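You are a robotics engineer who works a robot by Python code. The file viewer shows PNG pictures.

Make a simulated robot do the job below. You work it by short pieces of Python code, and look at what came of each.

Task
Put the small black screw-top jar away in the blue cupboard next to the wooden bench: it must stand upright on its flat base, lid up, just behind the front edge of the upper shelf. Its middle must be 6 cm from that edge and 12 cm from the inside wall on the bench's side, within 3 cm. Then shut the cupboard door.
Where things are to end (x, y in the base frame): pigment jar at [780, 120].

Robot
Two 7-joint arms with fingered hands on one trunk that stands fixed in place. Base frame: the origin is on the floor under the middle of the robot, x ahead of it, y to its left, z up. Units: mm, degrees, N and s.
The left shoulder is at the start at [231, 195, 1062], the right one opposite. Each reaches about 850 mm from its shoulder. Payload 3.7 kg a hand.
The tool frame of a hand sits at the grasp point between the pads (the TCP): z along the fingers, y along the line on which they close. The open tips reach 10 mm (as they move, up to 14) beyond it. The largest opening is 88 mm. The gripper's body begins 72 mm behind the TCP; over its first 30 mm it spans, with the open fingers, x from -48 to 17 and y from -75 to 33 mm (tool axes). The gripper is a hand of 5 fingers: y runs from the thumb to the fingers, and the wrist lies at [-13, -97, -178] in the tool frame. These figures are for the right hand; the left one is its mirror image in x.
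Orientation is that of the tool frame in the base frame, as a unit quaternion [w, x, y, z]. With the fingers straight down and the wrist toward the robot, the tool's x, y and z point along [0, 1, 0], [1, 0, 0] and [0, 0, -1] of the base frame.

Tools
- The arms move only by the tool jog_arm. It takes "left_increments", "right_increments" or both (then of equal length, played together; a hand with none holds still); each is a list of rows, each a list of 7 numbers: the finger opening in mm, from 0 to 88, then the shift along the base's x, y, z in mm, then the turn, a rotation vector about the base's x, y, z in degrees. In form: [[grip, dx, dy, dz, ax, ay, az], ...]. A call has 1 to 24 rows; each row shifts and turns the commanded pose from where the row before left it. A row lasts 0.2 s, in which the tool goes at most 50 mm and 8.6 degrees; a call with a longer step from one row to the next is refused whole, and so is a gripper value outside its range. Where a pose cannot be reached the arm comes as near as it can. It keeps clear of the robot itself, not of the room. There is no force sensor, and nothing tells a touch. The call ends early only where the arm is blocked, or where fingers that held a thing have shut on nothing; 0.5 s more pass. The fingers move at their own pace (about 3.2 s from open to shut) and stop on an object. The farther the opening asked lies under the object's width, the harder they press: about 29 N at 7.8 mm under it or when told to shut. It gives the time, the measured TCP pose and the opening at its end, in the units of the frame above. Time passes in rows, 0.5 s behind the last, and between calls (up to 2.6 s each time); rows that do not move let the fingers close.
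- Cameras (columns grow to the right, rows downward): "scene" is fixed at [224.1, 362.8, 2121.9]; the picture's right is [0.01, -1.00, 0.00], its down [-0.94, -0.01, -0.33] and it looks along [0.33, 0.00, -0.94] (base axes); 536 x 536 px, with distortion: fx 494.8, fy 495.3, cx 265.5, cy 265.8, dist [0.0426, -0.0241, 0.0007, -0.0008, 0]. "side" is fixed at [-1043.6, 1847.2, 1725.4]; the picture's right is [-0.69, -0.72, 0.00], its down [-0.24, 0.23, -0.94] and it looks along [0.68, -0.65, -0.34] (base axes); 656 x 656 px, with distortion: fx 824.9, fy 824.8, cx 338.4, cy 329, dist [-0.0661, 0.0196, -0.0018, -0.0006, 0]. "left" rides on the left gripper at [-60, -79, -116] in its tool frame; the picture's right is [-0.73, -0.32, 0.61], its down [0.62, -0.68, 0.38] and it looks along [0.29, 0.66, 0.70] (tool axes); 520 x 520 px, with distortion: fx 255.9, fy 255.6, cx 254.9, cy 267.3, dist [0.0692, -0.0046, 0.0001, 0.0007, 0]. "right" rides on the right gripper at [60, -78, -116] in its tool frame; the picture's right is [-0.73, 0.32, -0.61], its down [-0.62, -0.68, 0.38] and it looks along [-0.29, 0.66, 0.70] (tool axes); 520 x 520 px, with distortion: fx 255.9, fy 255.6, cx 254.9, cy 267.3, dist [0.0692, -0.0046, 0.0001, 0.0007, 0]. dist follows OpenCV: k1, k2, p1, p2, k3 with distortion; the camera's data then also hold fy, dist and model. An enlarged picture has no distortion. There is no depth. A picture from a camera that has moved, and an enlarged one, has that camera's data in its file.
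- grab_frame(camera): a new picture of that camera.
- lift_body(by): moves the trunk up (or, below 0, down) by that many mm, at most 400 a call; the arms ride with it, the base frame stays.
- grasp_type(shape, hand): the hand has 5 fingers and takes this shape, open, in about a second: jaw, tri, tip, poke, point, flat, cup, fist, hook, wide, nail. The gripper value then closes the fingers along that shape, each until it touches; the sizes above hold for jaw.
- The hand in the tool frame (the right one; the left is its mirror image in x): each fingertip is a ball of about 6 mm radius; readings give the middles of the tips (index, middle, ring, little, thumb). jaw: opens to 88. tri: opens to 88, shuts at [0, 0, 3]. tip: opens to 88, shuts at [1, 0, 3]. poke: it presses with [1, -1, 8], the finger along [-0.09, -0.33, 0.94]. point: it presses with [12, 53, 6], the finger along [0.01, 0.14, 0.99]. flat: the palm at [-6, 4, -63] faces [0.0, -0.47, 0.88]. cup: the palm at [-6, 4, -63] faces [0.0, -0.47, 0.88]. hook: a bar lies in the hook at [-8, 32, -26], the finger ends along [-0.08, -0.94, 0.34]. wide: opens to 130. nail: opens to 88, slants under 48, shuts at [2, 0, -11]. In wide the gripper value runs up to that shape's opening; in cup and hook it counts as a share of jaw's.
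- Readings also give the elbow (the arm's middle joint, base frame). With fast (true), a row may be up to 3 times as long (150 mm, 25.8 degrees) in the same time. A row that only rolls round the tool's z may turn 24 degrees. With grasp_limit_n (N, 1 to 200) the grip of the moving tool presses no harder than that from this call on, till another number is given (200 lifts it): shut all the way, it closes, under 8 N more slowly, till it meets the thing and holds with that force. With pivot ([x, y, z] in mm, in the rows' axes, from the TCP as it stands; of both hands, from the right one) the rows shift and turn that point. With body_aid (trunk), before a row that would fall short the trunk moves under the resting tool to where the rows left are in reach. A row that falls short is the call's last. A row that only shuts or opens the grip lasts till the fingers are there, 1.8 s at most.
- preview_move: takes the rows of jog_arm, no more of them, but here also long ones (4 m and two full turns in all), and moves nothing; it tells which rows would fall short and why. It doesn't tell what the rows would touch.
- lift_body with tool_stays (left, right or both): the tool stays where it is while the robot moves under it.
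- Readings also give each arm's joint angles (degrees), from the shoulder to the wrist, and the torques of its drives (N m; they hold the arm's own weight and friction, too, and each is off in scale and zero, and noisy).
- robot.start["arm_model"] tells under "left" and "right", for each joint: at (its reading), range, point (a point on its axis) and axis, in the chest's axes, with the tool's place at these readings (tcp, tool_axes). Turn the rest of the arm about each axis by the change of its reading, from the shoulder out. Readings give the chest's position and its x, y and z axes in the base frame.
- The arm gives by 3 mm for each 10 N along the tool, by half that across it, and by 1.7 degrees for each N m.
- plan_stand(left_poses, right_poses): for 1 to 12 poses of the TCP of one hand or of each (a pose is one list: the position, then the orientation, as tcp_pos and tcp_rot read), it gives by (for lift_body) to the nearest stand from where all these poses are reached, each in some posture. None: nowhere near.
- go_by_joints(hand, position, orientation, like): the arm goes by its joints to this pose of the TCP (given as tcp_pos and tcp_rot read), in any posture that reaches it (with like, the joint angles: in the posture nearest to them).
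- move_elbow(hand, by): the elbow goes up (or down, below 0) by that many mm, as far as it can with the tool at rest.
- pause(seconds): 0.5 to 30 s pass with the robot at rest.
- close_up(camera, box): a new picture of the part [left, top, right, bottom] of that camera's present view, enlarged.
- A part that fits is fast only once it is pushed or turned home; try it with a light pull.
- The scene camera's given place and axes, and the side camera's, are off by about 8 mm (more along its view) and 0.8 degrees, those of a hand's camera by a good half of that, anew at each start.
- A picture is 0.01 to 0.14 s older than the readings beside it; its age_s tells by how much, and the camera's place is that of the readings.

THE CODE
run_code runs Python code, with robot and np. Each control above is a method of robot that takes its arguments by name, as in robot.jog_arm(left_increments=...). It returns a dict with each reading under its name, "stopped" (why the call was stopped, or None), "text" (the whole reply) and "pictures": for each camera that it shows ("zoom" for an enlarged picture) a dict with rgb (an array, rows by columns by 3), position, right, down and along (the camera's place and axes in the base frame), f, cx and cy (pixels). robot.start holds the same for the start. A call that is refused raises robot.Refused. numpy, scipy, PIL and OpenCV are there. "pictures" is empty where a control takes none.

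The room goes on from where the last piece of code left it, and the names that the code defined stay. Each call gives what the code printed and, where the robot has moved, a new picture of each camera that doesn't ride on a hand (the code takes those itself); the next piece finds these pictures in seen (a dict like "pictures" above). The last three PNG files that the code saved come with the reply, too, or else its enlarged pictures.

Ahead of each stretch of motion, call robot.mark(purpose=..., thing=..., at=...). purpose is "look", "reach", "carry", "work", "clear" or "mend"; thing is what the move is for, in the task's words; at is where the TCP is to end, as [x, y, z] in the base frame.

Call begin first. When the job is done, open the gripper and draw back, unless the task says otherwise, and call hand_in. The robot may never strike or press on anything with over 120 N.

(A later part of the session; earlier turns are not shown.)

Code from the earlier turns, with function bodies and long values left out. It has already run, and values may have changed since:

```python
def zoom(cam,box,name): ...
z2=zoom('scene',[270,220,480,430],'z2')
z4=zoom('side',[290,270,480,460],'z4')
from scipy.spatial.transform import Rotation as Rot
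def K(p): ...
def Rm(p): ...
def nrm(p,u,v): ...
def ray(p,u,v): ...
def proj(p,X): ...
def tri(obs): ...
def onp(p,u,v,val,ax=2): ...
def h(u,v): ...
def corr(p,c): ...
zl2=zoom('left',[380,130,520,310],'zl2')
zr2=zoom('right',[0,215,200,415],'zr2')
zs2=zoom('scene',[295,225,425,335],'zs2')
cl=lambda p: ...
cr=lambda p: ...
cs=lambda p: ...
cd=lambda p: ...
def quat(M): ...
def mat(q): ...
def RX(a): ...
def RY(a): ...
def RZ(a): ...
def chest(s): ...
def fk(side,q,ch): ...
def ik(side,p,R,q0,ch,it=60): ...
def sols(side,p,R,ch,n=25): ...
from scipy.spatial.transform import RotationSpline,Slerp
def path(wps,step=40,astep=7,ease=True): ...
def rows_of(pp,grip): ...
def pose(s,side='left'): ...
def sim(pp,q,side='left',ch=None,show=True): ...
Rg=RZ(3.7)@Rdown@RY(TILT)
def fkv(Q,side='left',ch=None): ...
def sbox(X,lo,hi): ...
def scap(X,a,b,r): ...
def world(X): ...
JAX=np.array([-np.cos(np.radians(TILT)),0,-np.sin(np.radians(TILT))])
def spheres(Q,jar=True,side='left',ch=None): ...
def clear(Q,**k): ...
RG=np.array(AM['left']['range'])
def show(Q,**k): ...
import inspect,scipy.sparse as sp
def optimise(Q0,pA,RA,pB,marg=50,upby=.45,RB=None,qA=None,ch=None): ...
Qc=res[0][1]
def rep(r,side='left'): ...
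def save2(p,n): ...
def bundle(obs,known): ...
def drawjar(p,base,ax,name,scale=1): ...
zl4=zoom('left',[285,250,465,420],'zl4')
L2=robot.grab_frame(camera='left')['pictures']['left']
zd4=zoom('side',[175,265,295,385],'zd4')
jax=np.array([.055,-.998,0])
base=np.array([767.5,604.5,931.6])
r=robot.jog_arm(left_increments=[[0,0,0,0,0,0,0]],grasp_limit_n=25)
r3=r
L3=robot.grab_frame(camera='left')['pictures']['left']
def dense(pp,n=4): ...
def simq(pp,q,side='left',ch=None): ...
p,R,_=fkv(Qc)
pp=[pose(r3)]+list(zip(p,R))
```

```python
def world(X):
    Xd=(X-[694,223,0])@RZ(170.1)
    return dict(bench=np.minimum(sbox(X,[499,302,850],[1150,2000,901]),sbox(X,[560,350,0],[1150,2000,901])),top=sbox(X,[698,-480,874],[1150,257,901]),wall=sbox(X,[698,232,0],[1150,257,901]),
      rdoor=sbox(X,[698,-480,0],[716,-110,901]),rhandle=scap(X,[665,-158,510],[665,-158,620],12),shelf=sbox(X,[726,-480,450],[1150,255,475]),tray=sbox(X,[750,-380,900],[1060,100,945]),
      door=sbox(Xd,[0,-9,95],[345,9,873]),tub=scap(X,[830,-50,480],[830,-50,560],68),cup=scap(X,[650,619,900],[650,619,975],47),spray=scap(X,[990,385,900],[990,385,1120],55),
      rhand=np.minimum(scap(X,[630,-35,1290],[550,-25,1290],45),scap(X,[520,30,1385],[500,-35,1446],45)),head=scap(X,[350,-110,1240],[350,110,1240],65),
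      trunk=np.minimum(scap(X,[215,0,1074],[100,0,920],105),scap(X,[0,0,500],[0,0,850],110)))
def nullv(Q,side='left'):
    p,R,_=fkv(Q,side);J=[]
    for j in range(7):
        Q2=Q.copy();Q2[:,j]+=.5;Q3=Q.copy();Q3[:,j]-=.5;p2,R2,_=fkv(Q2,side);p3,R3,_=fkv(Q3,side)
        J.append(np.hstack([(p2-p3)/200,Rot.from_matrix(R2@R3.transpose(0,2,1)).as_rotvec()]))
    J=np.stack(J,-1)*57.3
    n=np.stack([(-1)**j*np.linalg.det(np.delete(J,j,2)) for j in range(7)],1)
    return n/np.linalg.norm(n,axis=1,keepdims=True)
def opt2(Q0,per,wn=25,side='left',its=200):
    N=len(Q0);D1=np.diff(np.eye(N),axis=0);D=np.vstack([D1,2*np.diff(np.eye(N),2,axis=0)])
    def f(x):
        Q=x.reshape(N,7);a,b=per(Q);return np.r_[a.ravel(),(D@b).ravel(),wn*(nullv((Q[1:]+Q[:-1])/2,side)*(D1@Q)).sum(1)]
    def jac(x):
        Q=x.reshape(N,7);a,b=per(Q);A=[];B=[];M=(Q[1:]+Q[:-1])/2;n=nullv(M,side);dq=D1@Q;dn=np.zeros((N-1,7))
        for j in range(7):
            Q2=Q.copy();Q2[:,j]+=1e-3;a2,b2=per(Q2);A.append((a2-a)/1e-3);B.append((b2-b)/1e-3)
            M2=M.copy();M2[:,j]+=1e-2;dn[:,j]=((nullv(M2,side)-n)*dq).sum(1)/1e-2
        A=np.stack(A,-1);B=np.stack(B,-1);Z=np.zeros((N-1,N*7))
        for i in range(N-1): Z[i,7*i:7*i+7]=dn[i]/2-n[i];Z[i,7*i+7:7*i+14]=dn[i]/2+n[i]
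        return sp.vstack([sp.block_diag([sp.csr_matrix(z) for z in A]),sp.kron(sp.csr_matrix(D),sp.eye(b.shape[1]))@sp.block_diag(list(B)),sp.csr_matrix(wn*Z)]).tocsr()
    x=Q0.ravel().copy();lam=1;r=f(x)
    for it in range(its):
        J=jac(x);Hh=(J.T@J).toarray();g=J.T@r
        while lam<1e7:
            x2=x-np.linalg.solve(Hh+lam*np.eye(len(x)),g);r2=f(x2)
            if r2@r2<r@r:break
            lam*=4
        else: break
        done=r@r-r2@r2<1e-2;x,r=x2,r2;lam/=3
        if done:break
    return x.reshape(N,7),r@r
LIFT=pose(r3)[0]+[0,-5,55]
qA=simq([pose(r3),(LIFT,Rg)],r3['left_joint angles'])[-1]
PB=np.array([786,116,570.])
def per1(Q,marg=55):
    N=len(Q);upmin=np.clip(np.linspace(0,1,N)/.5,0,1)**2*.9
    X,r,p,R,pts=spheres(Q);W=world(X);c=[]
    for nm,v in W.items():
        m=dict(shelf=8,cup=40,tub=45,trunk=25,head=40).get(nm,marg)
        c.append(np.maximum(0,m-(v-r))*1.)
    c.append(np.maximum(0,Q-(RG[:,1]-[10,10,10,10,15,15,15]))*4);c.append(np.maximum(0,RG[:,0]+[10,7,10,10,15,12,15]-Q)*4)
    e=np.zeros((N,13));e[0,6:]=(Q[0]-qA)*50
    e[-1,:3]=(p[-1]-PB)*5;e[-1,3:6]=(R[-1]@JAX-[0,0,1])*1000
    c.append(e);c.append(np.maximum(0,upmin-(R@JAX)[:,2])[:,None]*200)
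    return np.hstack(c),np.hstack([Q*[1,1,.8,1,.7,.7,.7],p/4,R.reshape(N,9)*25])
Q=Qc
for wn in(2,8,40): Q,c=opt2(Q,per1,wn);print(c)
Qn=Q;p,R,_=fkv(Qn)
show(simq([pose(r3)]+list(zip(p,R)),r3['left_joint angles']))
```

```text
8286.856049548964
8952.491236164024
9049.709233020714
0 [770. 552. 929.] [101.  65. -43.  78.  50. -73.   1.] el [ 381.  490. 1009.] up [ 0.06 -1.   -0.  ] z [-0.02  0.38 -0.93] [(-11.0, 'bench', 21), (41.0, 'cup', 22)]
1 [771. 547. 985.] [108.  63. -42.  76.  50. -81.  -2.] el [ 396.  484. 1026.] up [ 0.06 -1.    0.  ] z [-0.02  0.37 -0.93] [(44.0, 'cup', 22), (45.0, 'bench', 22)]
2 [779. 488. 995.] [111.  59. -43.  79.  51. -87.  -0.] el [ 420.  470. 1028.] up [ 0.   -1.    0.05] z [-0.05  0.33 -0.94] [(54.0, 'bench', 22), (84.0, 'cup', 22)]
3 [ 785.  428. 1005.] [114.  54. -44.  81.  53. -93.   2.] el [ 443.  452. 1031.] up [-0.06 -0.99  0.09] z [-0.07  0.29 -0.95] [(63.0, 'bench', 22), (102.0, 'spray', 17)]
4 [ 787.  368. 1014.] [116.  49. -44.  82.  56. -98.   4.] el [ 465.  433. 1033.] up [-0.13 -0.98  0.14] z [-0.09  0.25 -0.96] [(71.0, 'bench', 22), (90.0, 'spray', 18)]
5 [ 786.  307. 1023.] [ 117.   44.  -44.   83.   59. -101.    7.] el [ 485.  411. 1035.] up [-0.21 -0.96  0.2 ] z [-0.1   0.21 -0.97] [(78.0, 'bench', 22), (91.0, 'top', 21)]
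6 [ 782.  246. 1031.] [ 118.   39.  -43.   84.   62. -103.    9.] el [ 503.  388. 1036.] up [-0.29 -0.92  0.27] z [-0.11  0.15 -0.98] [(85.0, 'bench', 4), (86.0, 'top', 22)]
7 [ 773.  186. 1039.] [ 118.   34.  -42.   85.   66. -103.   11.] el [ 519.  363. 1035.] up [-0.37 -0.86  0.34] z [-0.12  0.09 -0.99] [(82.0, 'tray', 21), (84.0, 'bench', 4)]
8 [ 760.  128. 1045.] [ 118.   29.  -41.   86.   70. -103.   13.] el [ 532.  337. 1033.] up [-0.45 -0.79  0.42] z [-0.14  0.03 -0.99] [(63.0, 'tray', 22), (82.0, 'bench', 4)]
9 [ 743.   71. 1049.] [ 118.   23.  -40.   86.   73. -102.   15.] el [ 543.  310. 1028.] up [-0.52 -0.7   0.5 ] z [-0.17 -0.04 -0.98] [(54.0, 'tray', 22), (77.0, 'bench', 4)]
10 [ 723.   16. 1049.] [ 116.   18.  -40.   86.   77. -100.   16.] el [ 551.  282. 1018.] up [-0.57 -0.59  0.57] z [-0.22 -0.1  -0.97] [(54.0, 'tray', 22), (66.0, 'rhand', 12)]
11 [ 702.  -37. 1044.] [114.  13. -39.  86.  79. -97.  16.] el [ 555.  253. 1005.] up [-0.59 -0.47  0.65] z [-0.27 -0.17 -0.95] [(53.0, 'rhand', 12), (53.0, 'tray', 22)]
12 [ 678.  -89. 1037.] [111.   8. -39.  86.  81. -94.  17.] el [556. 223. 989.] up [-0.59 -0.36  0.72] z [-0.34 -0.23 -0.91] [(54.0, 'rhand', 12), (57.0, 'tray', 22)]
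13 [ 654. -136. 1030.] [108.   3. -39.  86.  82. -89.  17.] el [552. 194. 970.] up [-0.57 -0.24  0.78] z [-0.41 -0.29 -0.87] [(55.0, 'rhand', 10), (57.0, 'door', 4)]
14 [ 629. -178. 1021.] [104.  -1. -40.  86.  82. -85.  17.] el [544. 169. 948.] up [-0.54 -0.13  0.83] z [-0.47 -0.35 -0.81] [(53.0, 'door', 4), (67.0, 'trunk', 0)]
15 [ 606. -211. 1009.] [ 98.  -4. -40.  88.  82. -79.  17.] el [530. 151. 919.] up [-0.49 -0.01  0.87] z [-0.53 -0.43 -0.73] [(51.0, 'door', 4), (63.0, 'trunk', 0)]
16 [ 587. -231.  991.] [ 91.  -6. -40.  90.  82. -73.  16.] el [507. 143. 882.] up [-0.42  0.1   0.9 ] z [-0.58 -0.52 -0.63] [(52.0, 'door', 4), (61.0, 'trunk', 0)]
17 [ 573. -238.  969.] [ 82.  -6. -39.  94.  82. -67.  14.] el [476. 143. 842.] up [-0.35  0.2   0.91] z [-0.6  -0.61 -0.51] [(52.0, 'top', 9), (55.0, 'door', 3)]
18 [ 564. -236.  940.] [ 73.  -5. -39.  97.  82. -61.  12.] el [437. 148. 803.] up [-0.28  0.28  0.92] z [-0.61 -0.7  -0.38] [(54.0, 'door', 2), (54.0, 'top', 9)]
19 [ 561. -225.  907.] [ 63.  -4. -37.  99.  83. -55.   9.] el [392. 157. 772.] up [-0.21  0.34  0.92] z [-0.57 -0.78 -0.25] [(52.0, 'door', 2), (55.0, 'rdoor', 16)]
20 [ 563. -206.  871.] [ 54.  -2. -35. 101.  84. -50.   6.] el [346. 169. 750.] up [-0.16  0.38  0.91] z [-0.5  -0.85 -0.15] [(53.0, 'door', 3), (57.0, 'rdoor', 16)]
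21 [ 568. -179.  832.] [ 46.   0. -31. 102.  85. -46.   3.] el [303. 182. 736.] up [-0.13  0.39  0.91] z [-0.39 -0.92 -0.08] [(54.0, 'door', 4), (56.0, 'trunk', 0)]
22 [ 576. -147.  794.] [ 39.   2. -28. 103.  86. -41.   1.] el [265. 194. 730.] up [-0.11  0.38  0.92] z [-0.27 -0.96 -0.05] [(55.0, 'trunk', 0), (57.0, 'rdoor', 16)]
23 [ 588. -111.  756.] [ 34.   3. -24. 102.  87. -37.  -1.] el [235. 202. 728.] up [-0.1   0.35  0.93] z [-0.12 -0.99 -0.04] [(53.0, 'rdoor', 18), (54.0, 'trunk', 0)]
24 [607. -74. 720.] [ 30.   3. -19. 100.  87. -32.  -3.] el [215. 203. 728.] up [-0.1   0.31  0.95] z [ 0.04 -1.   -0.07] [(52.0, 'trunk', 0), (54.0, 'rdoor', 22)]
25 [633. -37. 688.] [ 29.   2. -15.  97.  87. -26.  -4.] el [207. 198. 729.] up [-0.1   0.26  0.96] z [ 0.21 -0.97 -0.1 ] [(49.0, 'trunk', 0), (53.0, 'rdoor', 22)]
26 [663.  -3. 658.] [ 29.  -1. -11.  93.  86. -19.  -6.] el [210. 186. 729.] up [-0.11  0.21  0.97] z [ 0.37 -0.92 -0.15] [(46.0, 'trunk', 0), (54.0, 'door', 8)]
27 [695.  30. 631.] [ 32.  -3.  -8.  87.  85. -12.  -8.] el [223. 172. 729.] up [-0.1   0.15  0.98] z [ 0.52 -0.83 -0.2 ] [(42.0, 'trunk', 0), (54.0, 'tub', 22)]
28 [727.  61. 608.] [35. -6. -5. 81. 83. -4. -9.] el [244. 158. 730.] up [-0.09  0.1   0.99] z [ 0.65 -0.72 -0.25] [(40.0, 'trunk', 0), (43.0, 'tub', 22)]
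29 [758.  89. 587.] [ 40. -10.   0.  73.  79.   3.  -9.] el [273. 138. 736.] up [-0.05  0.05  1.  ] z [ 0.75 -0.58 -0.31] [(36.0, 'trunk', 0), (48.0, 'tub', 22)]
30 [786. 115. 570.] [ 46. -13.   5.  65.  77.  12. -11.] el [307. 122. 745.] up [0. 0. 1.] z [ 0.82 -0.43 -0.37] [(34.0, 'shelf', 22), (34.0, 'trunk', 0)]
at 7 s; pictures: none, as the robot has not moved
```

```python
LIFT=pose(r3)[0]+[0,-45,125]
qA=simq(path([pose(r3),(LIFT,Rg)]),r3['left_joint angles'])[-1];print(qA)
def per2(Q,marg=60):
    N=len(Q)
    X,r,p,R,pts=spheres(Q);W=world(X);c=[]
    for nm,v in W.items():
        m=dict(shelf=8,cup=40,tub=55,trunk=28,head=40).get(nm,marg)
        c.append(np.maximum(0,m-(v-r))*1.)
    c.append(np.maximum(0,Q-(RG[:,1]-[10,10,10,14,15,15,15]))*4);c.append(np.maximum(0,RG[:,0]+[10,10,10,10,15,18,15]-Q)*4)
    e=np.zeros((N,6+12))
    e[-1,:3]=(p[-1]-PB)*5;e[-1,3:6]=(R[-1]@JAX-[0,0,1])*1000
    X2,r2,*_=spheres(np.linspace(qA,Q[0],12));e[0,6:]=np.maximum(0,65-np.min([(v-r2).min(1) for k,v in world(X2).items() if k!='trunk'],0))*2
    c.append(e);c.append(np.maximum(0,np.linspace(.7,1.3,N).clip(0,.97)-(R@JAX)[:,2])[:,None]*200)
    c.append(np.vstack([(Q[0]-qA)*.25,np.zeros((N-1,7))]))
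    return np.hstack(c),np.hstack([Q*[1,1,.8,1,.7,.7,.7],p/4,R.reshape(N,9)*25])
Q=Qc[9:].copy()
for wn in(2,8,40): Q,c=opt2(Q,per2,wn);print(c)
Qd=Q;show(np.linspace(qA,Qd[0],11));p,R,_=fkv(Qd)
show(simq(list(zip(p,R)),Qd[0]))
```

```text
[117.841  58.536 -42.658  77.675  47.395 -91.602  -1.217]
5841.800347377447
6054.99548950022
6024.3754895372695
0 [ 770.  507. 1054.] [118.  59. -43.  78.  47. -92.  -1.] el [ 423.  469. 1050.] up [ 0.06 -1.    0.  ] z [-0.02  0.37 -0.93] [(82.0, 'cup', 22), (114.0, 'bench', 22)]
1 [ 796.  447. 1061.] [117.  53. -39.  78.  49. -92.   1.] el [ 449.  449. 1044.] up [-0.01 -0.99  0.11] z [ 0.04  0.27 -0.96] [(97.0, 'spray', 17), (102.0, 'bench', 4)]
2 [ 814.  387. 1069.] [117.  47. -35.  78.  51. -93.   4.] el [ 472.  426. 1039.] up [-0.09 -0.97  0.22] z [ 0.09  0.15 -0.98] [(70.0, 'spray', 17), (90.0, 'bench', 4)]
3 [ 826.  327. 1079.] [116.  41. -31.  78.  53. -94.   7.] el [ 494.  401. 1033.] up [-0.17 -0.93  0.33] z [ 0.12  0.02 -0.99] [(60.0, 'spray', 18), (82.0, 'bench', 4)]
4 [ 831.  268. 1090.] [116.  35. -27.  78.  54. -94.   9.] el [ 512.  374. 1028.] up [-0.25 -0.86  0.44] z [ 0.12 -0.11 -0.99] [(77.0, 'bench', 4), (82.0, 'spray', 18)]
5 [ 830.  211. 1102.] [115.  29. -23.  78.  56. -95.  12.] el [ 527.  345. 1022.] up [-0.31 -0.78  0.55] z [ 0.1  -0.24 -0.97] [(71.0, 'bench', 4), (106.0, 'trunk', 0)]
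6 [ 823.  158. 1115.] [115.  23. -19.  78.  58. -96.  15.] el [ 540.  315. 1017.] up [-0.36 -0.67  0.64] z [ 0.07 -0.36 -0.93] [(66.0, 'bench', 4), (99.0, 'trunk', 0)]
7 [ 811.  108. 1130.] [114.  17. -15.  78.  59. -96.  17.] el [ 550.  283. 1012.] up [-0.4  -0.56  0.73] z [ 0.01 -0.48 -0.88] [(63.0, 'bench', 4), (91.0, 'door', 4)]
8 [ 796.   62. 1145.] [113.  11. -11.  78.  61. -97.  20.] el [ 556.  251. 1008.] up [-0.41 -0.43  0.8 ] z [-0.07 -0.58 -0.81] [(68.0, 'bench', 4), (84.0, 'trunk', 0)]
9 [ 777.   21. 1161.] [113.   5.  -7.  77.  63. -97.  22.] el [ 559.  219. 1004.] up [-0.41 -0.29  0.87] z [-0.16 -0.66 -0.73] [(76.0, 'trunk', 0), (82.0, 'bench', 4)]
10 [ 755.  -15. 1177.] [112.  -1.  -3.  77.  65. -98.  25.] el [ 559.  186. 1001.] up [-0.38 -0.15  0.91] z [-0.27 -0.72 -0.64] [(64.0, 'rhand', 21), (67.0, 'trunk', 0)]
0 [ 755.  -15. 1177.] [112.  -1.  -3.  77.  65. -98.  25.] el [ 559.  186. 1001.] up [-0.38 -0.15  0.91] z [-0.27 -0.72 -0.64] [(64.0, 'rhand', 21), (67.0, 'trunk', 0)]
1 [ 737.  -39. 1150.] [104.  -5.  -2.  85.  66. -95.  27.] el [547. 167. 956.] up [-0.36 -0.04  0.93] z [-0.31 -0.77 -0.55] [(57.0, 'rhand', 12), (60.0, 'door', 4)]
2 [ 716.  -61. 1123.] [ 97.  -8.  -2.  92.  65. -93.  29.] el [528. 149. 916.] up [-0.33  0.04  0.94] z [-0.33 -0.81 -0.49] [(52.0, 'door', 4), (57.0, 'trunk', 0)]
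3 [ 692.  -77. 1094.] [ 89. -10.  -3. 100.  64. -91.  30.] el [504. 136. 879.] up [-0.33  0.07  0.94] z [-0.33 -0.83 -0.45] [(54.0, 'trunk', 0), (59.0, 'door', 4)]
4 [ 668.  -86. 1064.] [ 81. -11.  -5. 107.  61. -89.  31.] el [476. 129. 845.] up [-0.32  0.08  0.94] z [-0.32 -0.84 -0.43] [(51.0, 'trunk', 0), (67.0, 'door', 3)]
5 [ 643.  -91. 1032.] [ 73. -12.  -7. 114.  59. -88.  31.] el [443. 125. 814.] up [-0.32  0.09  0.94] z [-0.3  -0.86 -0.42] [(49.0, 'trunk', 0), (72.0, 'door', 2)]
6 [ 619.  -93. 1001.] [ 65. -12.  -9. 120.  57. -86.  30.] el [406. 124. 787.] up [-0.32  0.09  0.95] z [-0.28 -0.87 -0.41] [(46.0, 'trunk', 0), (68.0, 'top', 22)]
7 [597. -92. 968.] [ 57. -11. -11. 125.  55. -84.  28.] el [365. 126. 764.] up [-0.3   0.08  0.95] z [-0.26 -0.88 -0.4 ] [(43.0, 'trunk', 0), (65.0, 'top', 18)]
8 [582. -88. 935.] [ 49. -11. -11. 128.  53. -81.  26.] el [322. 129. 748.] up [-0.28  0.07  0.96] z [-0.22 -0.89 -0.39] [(40.0, 'trunk', 0), (58.0, 'top', 18)]
9 [577. -81. 899.] [ 42. -10. -11. 129.  51. -76.  23.] el [281. 132. 738.] up [-0.26  0.06  0.96] z [-0.17 -0.91 -0.38] [(37.0, 'trunk', 0), (58.0, 'top', 16)]
10 [582. -70. 863.] [ 36. -10. -10. 128.  50. -71.  19.] el [248. 134. 734.] up [-0.24  0.04  0.97] z [-0.1  -0.92 -0.37] [(34.0, 'trunk', 0), (59.0, 'top', 16)]
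11 [597. -55. 828.] [ 32. -10.  -8. 125.  49. -64.  14.] el [225. 134. 734.] up [-0.24  0.01  0.97] z [-0.   -0.93 -0.37] [(32.0, 'trunk', 0), (59.0, 'top', 17)]
12 [617. -38. 795.] [ 30. -11.  -6. 121.  50. -57.  10.] el [212. 131. 735.] up [-0.24 -0.01  0.97] z [ 0.11 -0.92 -0.37] [(29.0, 'trunk', 0), (60.0, 'top', 15)]
13 [641. -18. 764.] [ 29. -11.  -3. 116.  51. -48.   5.] el [207. 128. 736.] up [-0.25 -0.04  0.97] z [ 0.23 -0.9  -0.36] [(27.0, 'trunk', 0), (63.0, 'door', 9)]
14 [665.   2. 735.] [ 29. -12.  -1. 110.  54. -40.  -0.] el [208. 125. 736.] up [-0.26 -0.06  0.96] z [ 0.34 -0.87 -0.35] [(26.0, 'trunk', 0), (61.0, 'door', 9)]
15 [689.  23. 706.] [ 30. -13.   1. 103.  58. -31.  -5.] el [215. 123. 736.] up [-0.25 -0.08  0.96] z [ 0.46 -0.82 -0.34] [(26.0, 'trunk', 0), (60.0, 'door', 9)]
16 [712.  44. 679.] [ 32. -13.   3.  96.  63. -22. -10.] el [226. 122. 736.] up [-0.23 -0.09  0.97] z [ 0.56 -0.76 -0.32] [(27.0, 'trunk', 0), (60.0, 'door', 9)]
17 [734.  64. 653.] [ 35. -13.   3.  89.  68. -13. -13.] el [241. 122. 736.] up [-0.19 -0.09  0.98] z [ 0.65 -0.69 -0.32] [(28.0, 'trunk', 0), (57.0, 'tub', 22)]
18 [755.  82. 626.] [ 38. -13.   4.  81.  72.  -4. -15.] el [260. 122. 738.] up [-0.13 -0.07  0.99] z [ 0.73 -0.6  -0.32] [(30.0, 'trunk', 0), (51.0, 'tub', 22)]
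19 [773.  97. 598.] [ 42. -13.   4.  73.  74.   6. -12.] el [283. 121. 741.] up [-0.07 -0.04  1.  ] z [ 0.79 -0.51 -0.34] [(32.0, 'trunk', 0), (52.0, 'tub', 22)]
20 [786. 115. 570.] [ 47. -14.   5.  64.  74.  15.  -9.] el [309. 117. 747.] up [-0. -0.  1.] z [ 0.84 -0.39 -0.37] [(33.0, 'trunk', 0), (34.0, 'shelf', 22)]
at 7 s; pictures: none, as the robot has not moved
```

```python
robot.mark(purpose='carry',thing='small black screw-top jar',at=[785,117,527])
r=robot.jog_arm(left_increments=rows_of(path([pose(r3),(LIFT,Rg)],step=30),0));rep(r);r4=r
L4=robot.grab_frame(camera='left')['pictures']['left']
p3,R3=pose(r3);bt=R3.T@(base-p3);at=R3.T@jax;print(bt,at,JAX)
p4,R4=pose(r4)
drawjar(cl(L4),p4+R4@bt,R4@at,'a',2)
zd6=robot.close_up(camera='side',box=[190,240,280,330])['pictures']['zoom'];drawjar(cd(zd6),p4+R4@bt,R4@at,'b')
zs6=robot.close_up(camera='scene',box=[160,150,250,240])['pictures']['zoom'];drawjar(cs(zs6),p4+R4@bt,R4@at,'c')
```

```text
stopped None t 8.7
  tcp_pos [770.2, 509.5, 1055.3]
  tcp_rot [-0.139, 0.669, 0.718, 0.129]
  gripper_width 48.6
  joint angles [118.6, 58.5, -43.1, 77.1, 47.3, -91.6, -1.3]
  joint torques [15.49, 2.08, 6.51, 2.47, -0.39, 0.65, 0.06]
  elbow [423.8, 467.6, 1051.9]
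  fingertips [[-5.4, 32.4, 3.1], [9.0, 34.2, 2.8], [23.0, 33.4, -0.4], [35.5, 30.1, -9.8], [-0.5, -33.9, 2.4]]
  chest [216.4, -0.6, 1074.0] [0.7851, 0.0, -0.6193]
[49.565  0.178 16.897] [-0.926 -0.004 -0.376] [-0.927  0.    -0.375]
at 9 s; pictures: scene, side, a.png, b.png, c.png
```

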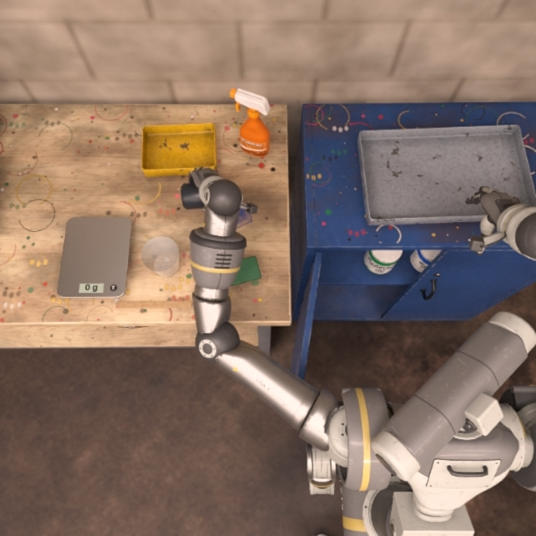

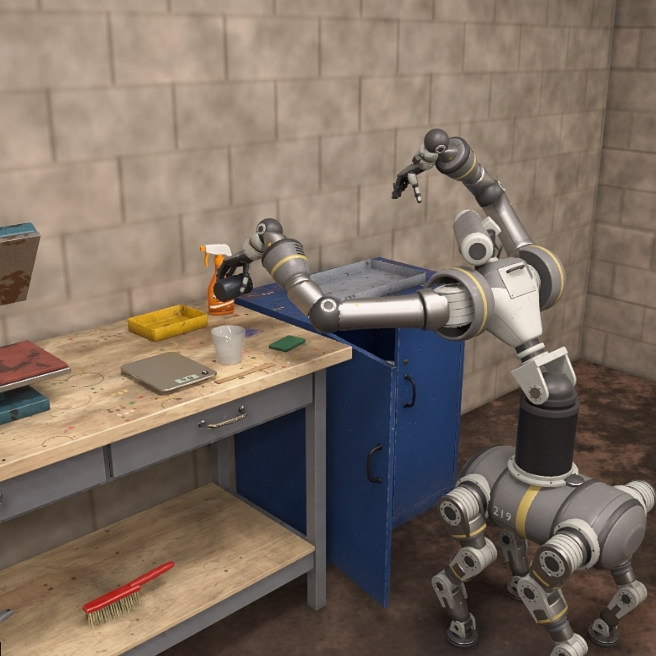

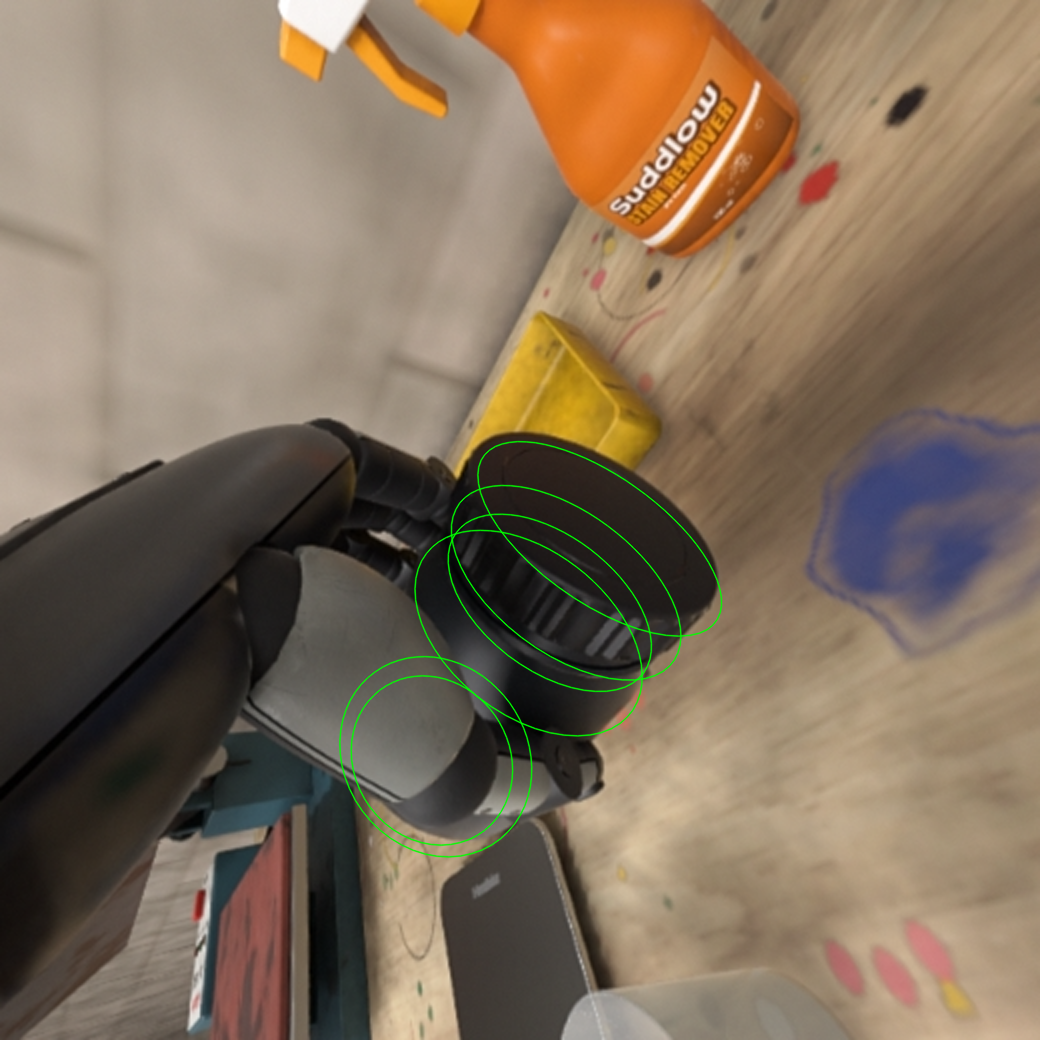

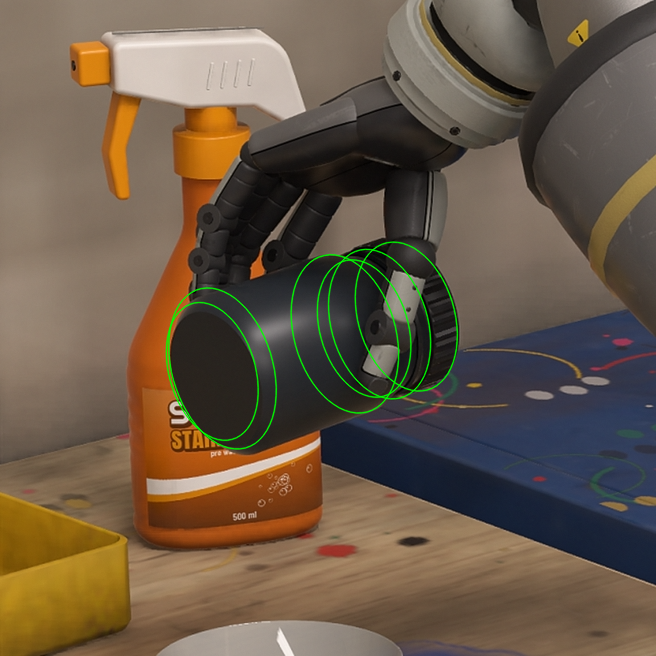

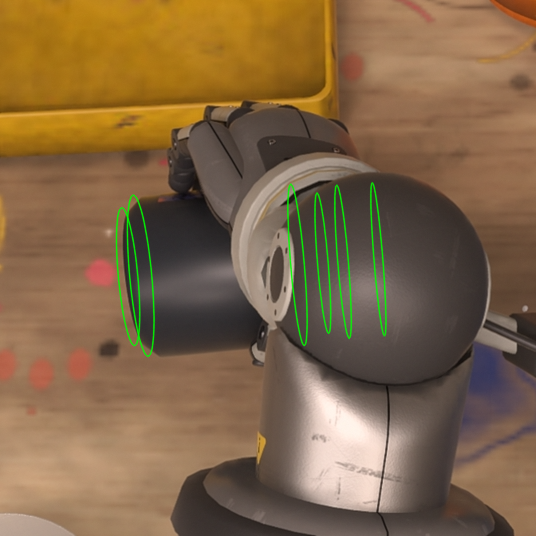

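```python
qA=np.array(r4['left_joint angles']);PB=np.array([786,116,575.])
def per2(Q,marg=60):
    N=len(Q)
    X,r,p,R,pts=spheres(Q);W=world(X);c=[]
    for nm,v in W.items():
        m=dict(shelf=8,cup=40,tub=60,trunk=28,head=40,rhand=80).get(nm,marg)
        c.append(np.maximum(0,m-(v-r))*1.)
    c.append(np.maximum(0,Q-(RG[:,1]-[10,10,10,14,15,15,15]))*4);c.append(np.maximum(0,RG[:,0]+[10,10,10,10,15,15,15]-Q)*4)
    e=np.zeros((N,6+12))
    e[-1,:3]=(p[-1]-PB)*5;e[-1,3:6]=(R[-1]@JAX-[0,0,1])*1000
    X2,r2,*_=spheres(np.linspace(qA,Q[0],12));e[0,6:]=np.maximum(0,65-np.min([(v-r2).min(1) for k,v in world(X2).items() if k!='trunk'],0))*2
    c.append(e);c.append(np.maximum(0,np.linspace(.7,1.3,N).clip(0,.97)-(R@JAX)[:,2])[:,None]*200)
    c.append(np.vstack([(Q[0]-qA)*.25,np.zeros((N-1,7))]))
    return np.hstack(c),np.hstack([Q*[1,1,.8,1,.7,.7,.7],p/4,R.reshape(N,9)*25])
Qd,c=opt2(Qd,per2,40)
show(np.linspace(qA,Qd[0],11));p,R,_=fkv(Qd)
show(simq(list(zip(p,R)),Qd[0]))
```

```text
0 [ 771.  510. 1057.] [119.  58. -43.  77.  47. -92.  -1.] el [ 423.  469. 1052.] up [ 0.07 -1.   -0.  ] z [-0.02  0.37 -0.93] [(83.0, 'cup', 22), (117.0, 'bench', 21)]
1 [ 796.  444. 1050.] [118.  52. -40.  76.  52. -93.  -3.] el [ 451.  447. 1046.] up [-0.08 -0.99  0.1 ] z [ 0.01  0.28 -0.96] [(95.0, 'spray', 17), (102.0, 'bench', 4)]
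2 [ 814.  377. 1046.] [117.  46. -37.  74.  56. -93.  -5.] el [ 476.  422. 1039.] up [-0.23 -0.95  0.21] z [ 0.02  0.17 -0.98] [(63.0, 'spray', 18), (90.0, 'bench', 4)]
3 [ 824.  308. 1044.] [116.  39. -34.  73.  61. -94.  -6.] el [ 498.  394. 1032.] up [-0.36 -0.88  0.31] z [ 0.02  0.07 -1.  ] [(68.0, 'spray', 18), (81.0, 'bench', 4)]
4 [ 825.  240. 1045.] [116.  33. -32.  71.  65. -95.  -8.] el [ 517.  364. 1026.] up [-0.49 -0.77  0.41] z [-0.01 -0.04 -1.  ] [(75.0, 'bench', 4), (96.0, 'top', 22)]
5 [ 819.  174. 1048.] [115.  27. -29.  70.  70. -96. -10.] el [ 533.  333. 1019.] up [-0.59 -0.63  0.5 ] z [-0.05 -0.14 -0.99] [(68.0, 'bench', 4), (89.0, 'tray', 22)]
6 [ 805.  112. 1055.] [114.  20. -26.  69.  74. -97. -11.] el [ 545.  299. 1013.] up [-0.67 -0.47  0.58] z [-0.11 -0.24 -0.97] [(61.0, 'tray', 22), (62.0, 'bench', 4)]
7 [ 785.   54. 1065.] [114.  14. -23.  67.  79. -98. -13.] el [ 553.  265. 1007.] up [-0.71 -0.29  0.64] z [-0.18 -0.32 -0.93] [(63.0, 'bench', 4), (67.0, 'tray', 22)]
8 [ 760.    1. 1077.] [113.   8. -20.  66.  83. -99. -15.] el [ 558.  230. 1003.] up [-0.73 -0.09  0.68] z [-0.27 -0.39 -0.88] [(75.0, 'bench', 4), (78.0, 'tray', 22)]
9 [ 730.  -46. 1092.] [ 112.    1.  -17.   64.   88. -100.  -16.] el [559. 194. 999.] up [-0.7   0.11  0.7 ] z [-0.36 -0.44 -0.82] [(71.0, 'trunk', 0), (83.0, 'door', 4)]
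10 [ 698.  -86. 1109.] [ 112.   -5.  -14.   63.   92. -101.  -18.] el [556. 159. 996.] up [-0.64  0.31  0.7 ] z [-0.46 -0.47 -0.75] [(61.0, 'trunk', 0), (75.0, 'rhand', 12)]
0 [ 698.  -86. 1109.] [ 112.   -5.  -14.   63.   92. -101.  -18.] el [556. 159. 996.] up [-0.64  0.31  0.7 ] z [-0.46 -0.47 -0.75] [(61.0, 'trunk', 0), (75.0, 'rhand', 12)]
1 [ 676. -107. 1087.] [104.  -7. -15.  72.  91. -97. -12.] el [545. 150. 956.] up [-0.61  0.31  0.73] z [-0.49 -0.5  -0.71] [(59.0, 'trunk', 0), (71.0, 'door', 4)]
2 [ 652. -127. 1067.] [ 97.  -8. -17.  80.  89. -93.  -6.] el [529. 143. 920.] up [-0.57  0.3   0.76] z [-0.52 -0.54 -0.67] [(58.0, 'trunk', 0), (59.0, 'door', 4)]
3 [ 628. -142. 1046.] [ 90.  -8. -18.  89.  86. -90.  -1.] el [508. 138. 884.] up [-0.54  0.29  0.79] z [-0.53 -0.57 -0.63] [(57.0, 'door', 4), (57.0, 'trunk', 0)]
4 [ 607. -150. 1022.] [ 83.  -8. -20.  97.  82. -86.   4.] el [483. 138. 850.] up [-0.51  0.27  0.82] z [-0.53 -0.62 -0.58] [(56.0, 'trunk', 0), (58.0, 'top', 8)]
5 [ 589. -153.  994.] [ 75.  -8. -21. 103.  79. -83.   8.] el [451. 141. 817.] up [-0.46  0.25  0.85] z [-0.52 -0.67 -0.53] [(56.0, 'trunk', 0), (58.0, 'top', 9)]
6 [ 576. -150.  963.] [ 67.  -7. -21. 109.  75. -79.  11.] el [413. 146. 786.] up [-0.4   0.23  0.88] z [-0.51 -0.72 -0.47] [(54.0, 'trunk', 0), (58.0, 'door', 2)]
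7 [ 566. -142.  929.] [ 58.  -5. -21. 113.  72. -76.  13.] el [372. 154. 762.] up [-0.34  0.21  0.91] z [-0.48 -0.77 -0.41] [(53.0, 'trunk', 0), (59.0, 'door', 2)]
8 [ 563. -130.  895.] [ 51.  -4. -20. 116.  69. -72.  14.] el [330. 162. 745.] up [-0.29  0.19  0.94] z [-0.43 -0.83 -0.36] [(51.0, 'trunk', 0), (58.0, 'top', 16)]
9 [ 568. -114.  861.] [ 44.  -3. -18. 117.  66. -68.  13.] el [292. 168. 735.] up [-0.25  0.16  0.96] z [-0.34 -0.88 -0.33] [(49.0, 'trunk', 0), (59.0, 'top', 16)]
10 [580. -95. 829.] [ 38.  -3. -15. 117.  63. -63.  12.] el [260. 170. 730.] up [-0.23  0.14  0.96] z [-0.23 -0.92 -0.31] [(46.0, 'trunk', 0), (60.0, 'rdoor', 18)]
11 [596. -73. 799.] [ 34.  -4. -12. 116.  62. -57.   9.] el [234. 168. 729.] up [-0.22  0.11  0.97] z [-0.1  -0.95 -0.3 ] [(43.0, 'trunk', 0), (61.0, 'rdoor', 17)]
12 [615. -51. 771.] [ 30.  -5.  -9. 114.  61. -50.   6.] el [215. 162. 730.] up [-0.23  0.08  0.97] z [ 0.04 -0.95 -0.3 ] [(39.0, 'trunk', 0), (58.0, 'rdoor', 22)]
13 [637. -28. 745.] [ 29.  -7.  -6. 110.  61. -42.   1.] el [205. 153. 732.] up [-0.25  0.04  0.97] z [ 0.19 -0.94 -0.3 ] [(35.0, 'trunk', 0), (59.0, 'door', 9)]
14 [660.  -5. 721.] [ 28.  -9.  -4. 106.  63. -35.  -3.] el [204. 144. 733.] up [-0.26  0.01  0.97] z [ 0.33 -0.9  -0.29] [(32.0, 'trunk', 0), (60.0, 'door', 9)]
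15 [684.  19. 699.] [ 29. -10.  -2. 101.  66. -26.  -8.] el [209. 136. 734.] up [-0.25 -0.02  0.97] z [ 0.46 -0.84 -0.28] [(30.0, 'trunk', 0), (61.0, 'door', 9)]
16 [707.  42. 677.] [ 31. -11.   0.  95.  69. -18. -12.] el [219. 131. 735.] up [-0.24 -0.05  0.97] z [ 0.58 -0.77 -0.28] [(29.0, 'trunk', 0), (63.0, 'door', 9)]
17 [729.  64. 654.] [ 34. -12.   1.  89.  74. -10. -16.] el [235. 127. 735.] up [-0.2  -0.06  0.98] z [ 0.67 -0.68 -0.29] [(29.0, 'trunk', 0), (60.0, 'tub', 22)]
18 [751.  83. 630.] [ 37. -13.   2.  82.  76.  -2. -17.] el [255. 124. 737.] up [-0.14 -0.06  0.99] z [ 0.75 -0.59 -0.3 ] [(30.0, 'trunk', 0), (54.0, 'tub', 22)]
19 [771.  98. 603.] [ 41. -14.   3.  74.  77.   7. -15.] el [280. 120. 741.] up [-0.08 -0.04  1.  ] z [ 0.8  -0.5  -0.33] [(31.0, 'trunk', 0), (53.0, 'door', 16)]
20 [786. 115. 575.] [ 46. -15.   5.  65.  77.  15. -12.] el [307. 114. 747.] up [-0. -0.  1.] z [ 0.84 -0.39 -0.37] [(32.0, 'trunk', 0), (39.0, 'shelf', 22)]
at 9 s; pictures: none, as the robot has not moved
```

```python
qv=np.array([111,-3,-6,74,71,-99,14.])
Ql=np.linspace(qA,qv,11);show(Ql)
p,R,_=fkv(qv[None])
mn=min(c[0][0] for c in clear(Ql))
if mn>=55:
    robot.mark(purpose='carry',thing='small black screw-top jar',at=[785,117,527])
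    r=robot.go_by_joints(hand='left',position=p[0].tolist(),orientation=quat(R[0]),like=qv.tolist());rep(r);r5=r
    L5=robot.grab_frame(camera='left')['pictures']['left'];save2(L5,'L5')
```

```text
0 [ 771.  510. 1057.] [119.  58. -43.  77.  47. -92.  -1.] el [ 423.  469. 1052.] up [ 0.07 -1.   -0.  ] z [-0.02  0.37 -0.93] [(83.0, 'cup', 22), (117.0, 'bench', 21)]
1 [ 797.  448. 1059.] [118.  52. -39.  77.  50. -92.   0.] el [ 450.  448. 1046.] up [-0.03 -0.99  0.11] z [ 0.03  0.27 -0.96] [(96.0, 'spray', 17), (103.0, 'bench', 4)]
2 [ 815.  384. 1063.] [117.  46. -36.  76.  52. -93.   2.] el [ 474.  424. 1040.] up [-0.12 -0.97  0.21] z [ 0.07  0.16 -0.98] [(67.0, 'spray', 18), (91.0, 'bench', 4)]
3 [ 827.  321. 1068.] [116.  40. -32.  76.  54. -94.   3.] el [ 496.  398. 1033.] up [-0.22 -0.92  0.32] z [ 0.08  0.04 -1.  ] [(60.0, 'spray', 18), (82.0, 'bench', 4)]
4 [ 831.  259. 1074.] [116.  34. -28.  76.  57. -95.   5.] el [ 514.  370. 1026.] up [-0.31 -0.85  0.42] z [ 0.08 -0.08 -0.99] [(75.0, 'bench', 4), (90.0, 'spray', 18)]
5 [ 828.  198. 1082.] [115.  28. -25.  76.  59. -95.   6.] el [ 530.  340. 1020.] up [-0.38 -0.76  0.52] z [ 0.05 -0.2  -0.98] [(69.0, 'bench', 4), (105.0, 'trunk', 0)]
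6 [ 820.  141. 1091.] [114.  22. -21.  75.  62. -96.   8.] el [ 542.  308. 1013.] up [-0.44 -0.65  0.62] z [-0.   -0.32 -0.95] [(62.0, 'bench', 4), (98.0, 'door', 3)]
7 [ 806.   88. 1103.] [113.  15. -17.  75.  64. -97.   9.] el [ 551.  276. 1007.] up [-0.48 -0.53  0.7 ] z [-0.07 -0.42 -0.9 ] [(59.0, 'bench', 4), (85.0, 'door', 4)]
8 [ 787.   39. 1116.] [113.   9. -13.  75.  66. -98.  11.] el [ 556.  243. 1002.] up [-0.5  -0.39  0.77] z [-0.16 -0.51 -0.85] [(67.0, 'bench', 4), (79.0, 'door', 4)]
9 [ 765.   -5. 1130.] [112.   3. -10.  74.  69. -98.  12.] el [559. 209. 997.] up [-0.5  -0.25  0.83] z [-0.25 -0.58 -0.78] [(74.0, 'trunk', 0), (77.0, 'door', 4)]
10 [ 740.  -43. 1145.] [111.  -3.  -6.  74.  71. -99.  14.] el [557. 175. 993.] up [-0.47 -0.1   0.87] z [-0.36 -0.62 -0.69] [(54.0, 'rhand', 12), (65.0, 'trunk', 0)]
at 9 s; pictures: none, as the robot has not moved
```

```python
robot.mark(purpose='carry',thing='small black screw-top jar',at=[785,117,527])
r=robot.go_by_joints(hand='left',position=p[0].tolist(),orientation=quat(R[0]),like=qv.tolist());rep(r);r5=r
L5=robot.grab_frame(camera='left')['pictures']['left'];save2(L5,'L5')
```

```text
stopped None t 10.7
  tcp_pos [740.7, -43.6, 1144.8]
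  tcp_rot [0.261, 0.873, 0.291, -0.292]
  gripper_width 48.4
  joint angles [118.1, 16.0, -35.8, 74.0, 98.8, -77.3, 15.6]
  joint torques [20.07, 0.24, 5.8, 3.05, 0.38, 1.0, -0.02]
  elbow [555.6, 271.9, 1033.3]
  fingertips [[-5.4, 32.4, 3.1], [9.0, 34.2, 2.8], [23.0, 33.4, -0.4], [35.5, 30.1, -9.8], [-0.5, -33.9, 2.4]]
  chest [214.5, 0.6, 1075.9] [0.7875, -0.0001, -0.6163]
at 11 s; pictures: scene, side, L5.png
```

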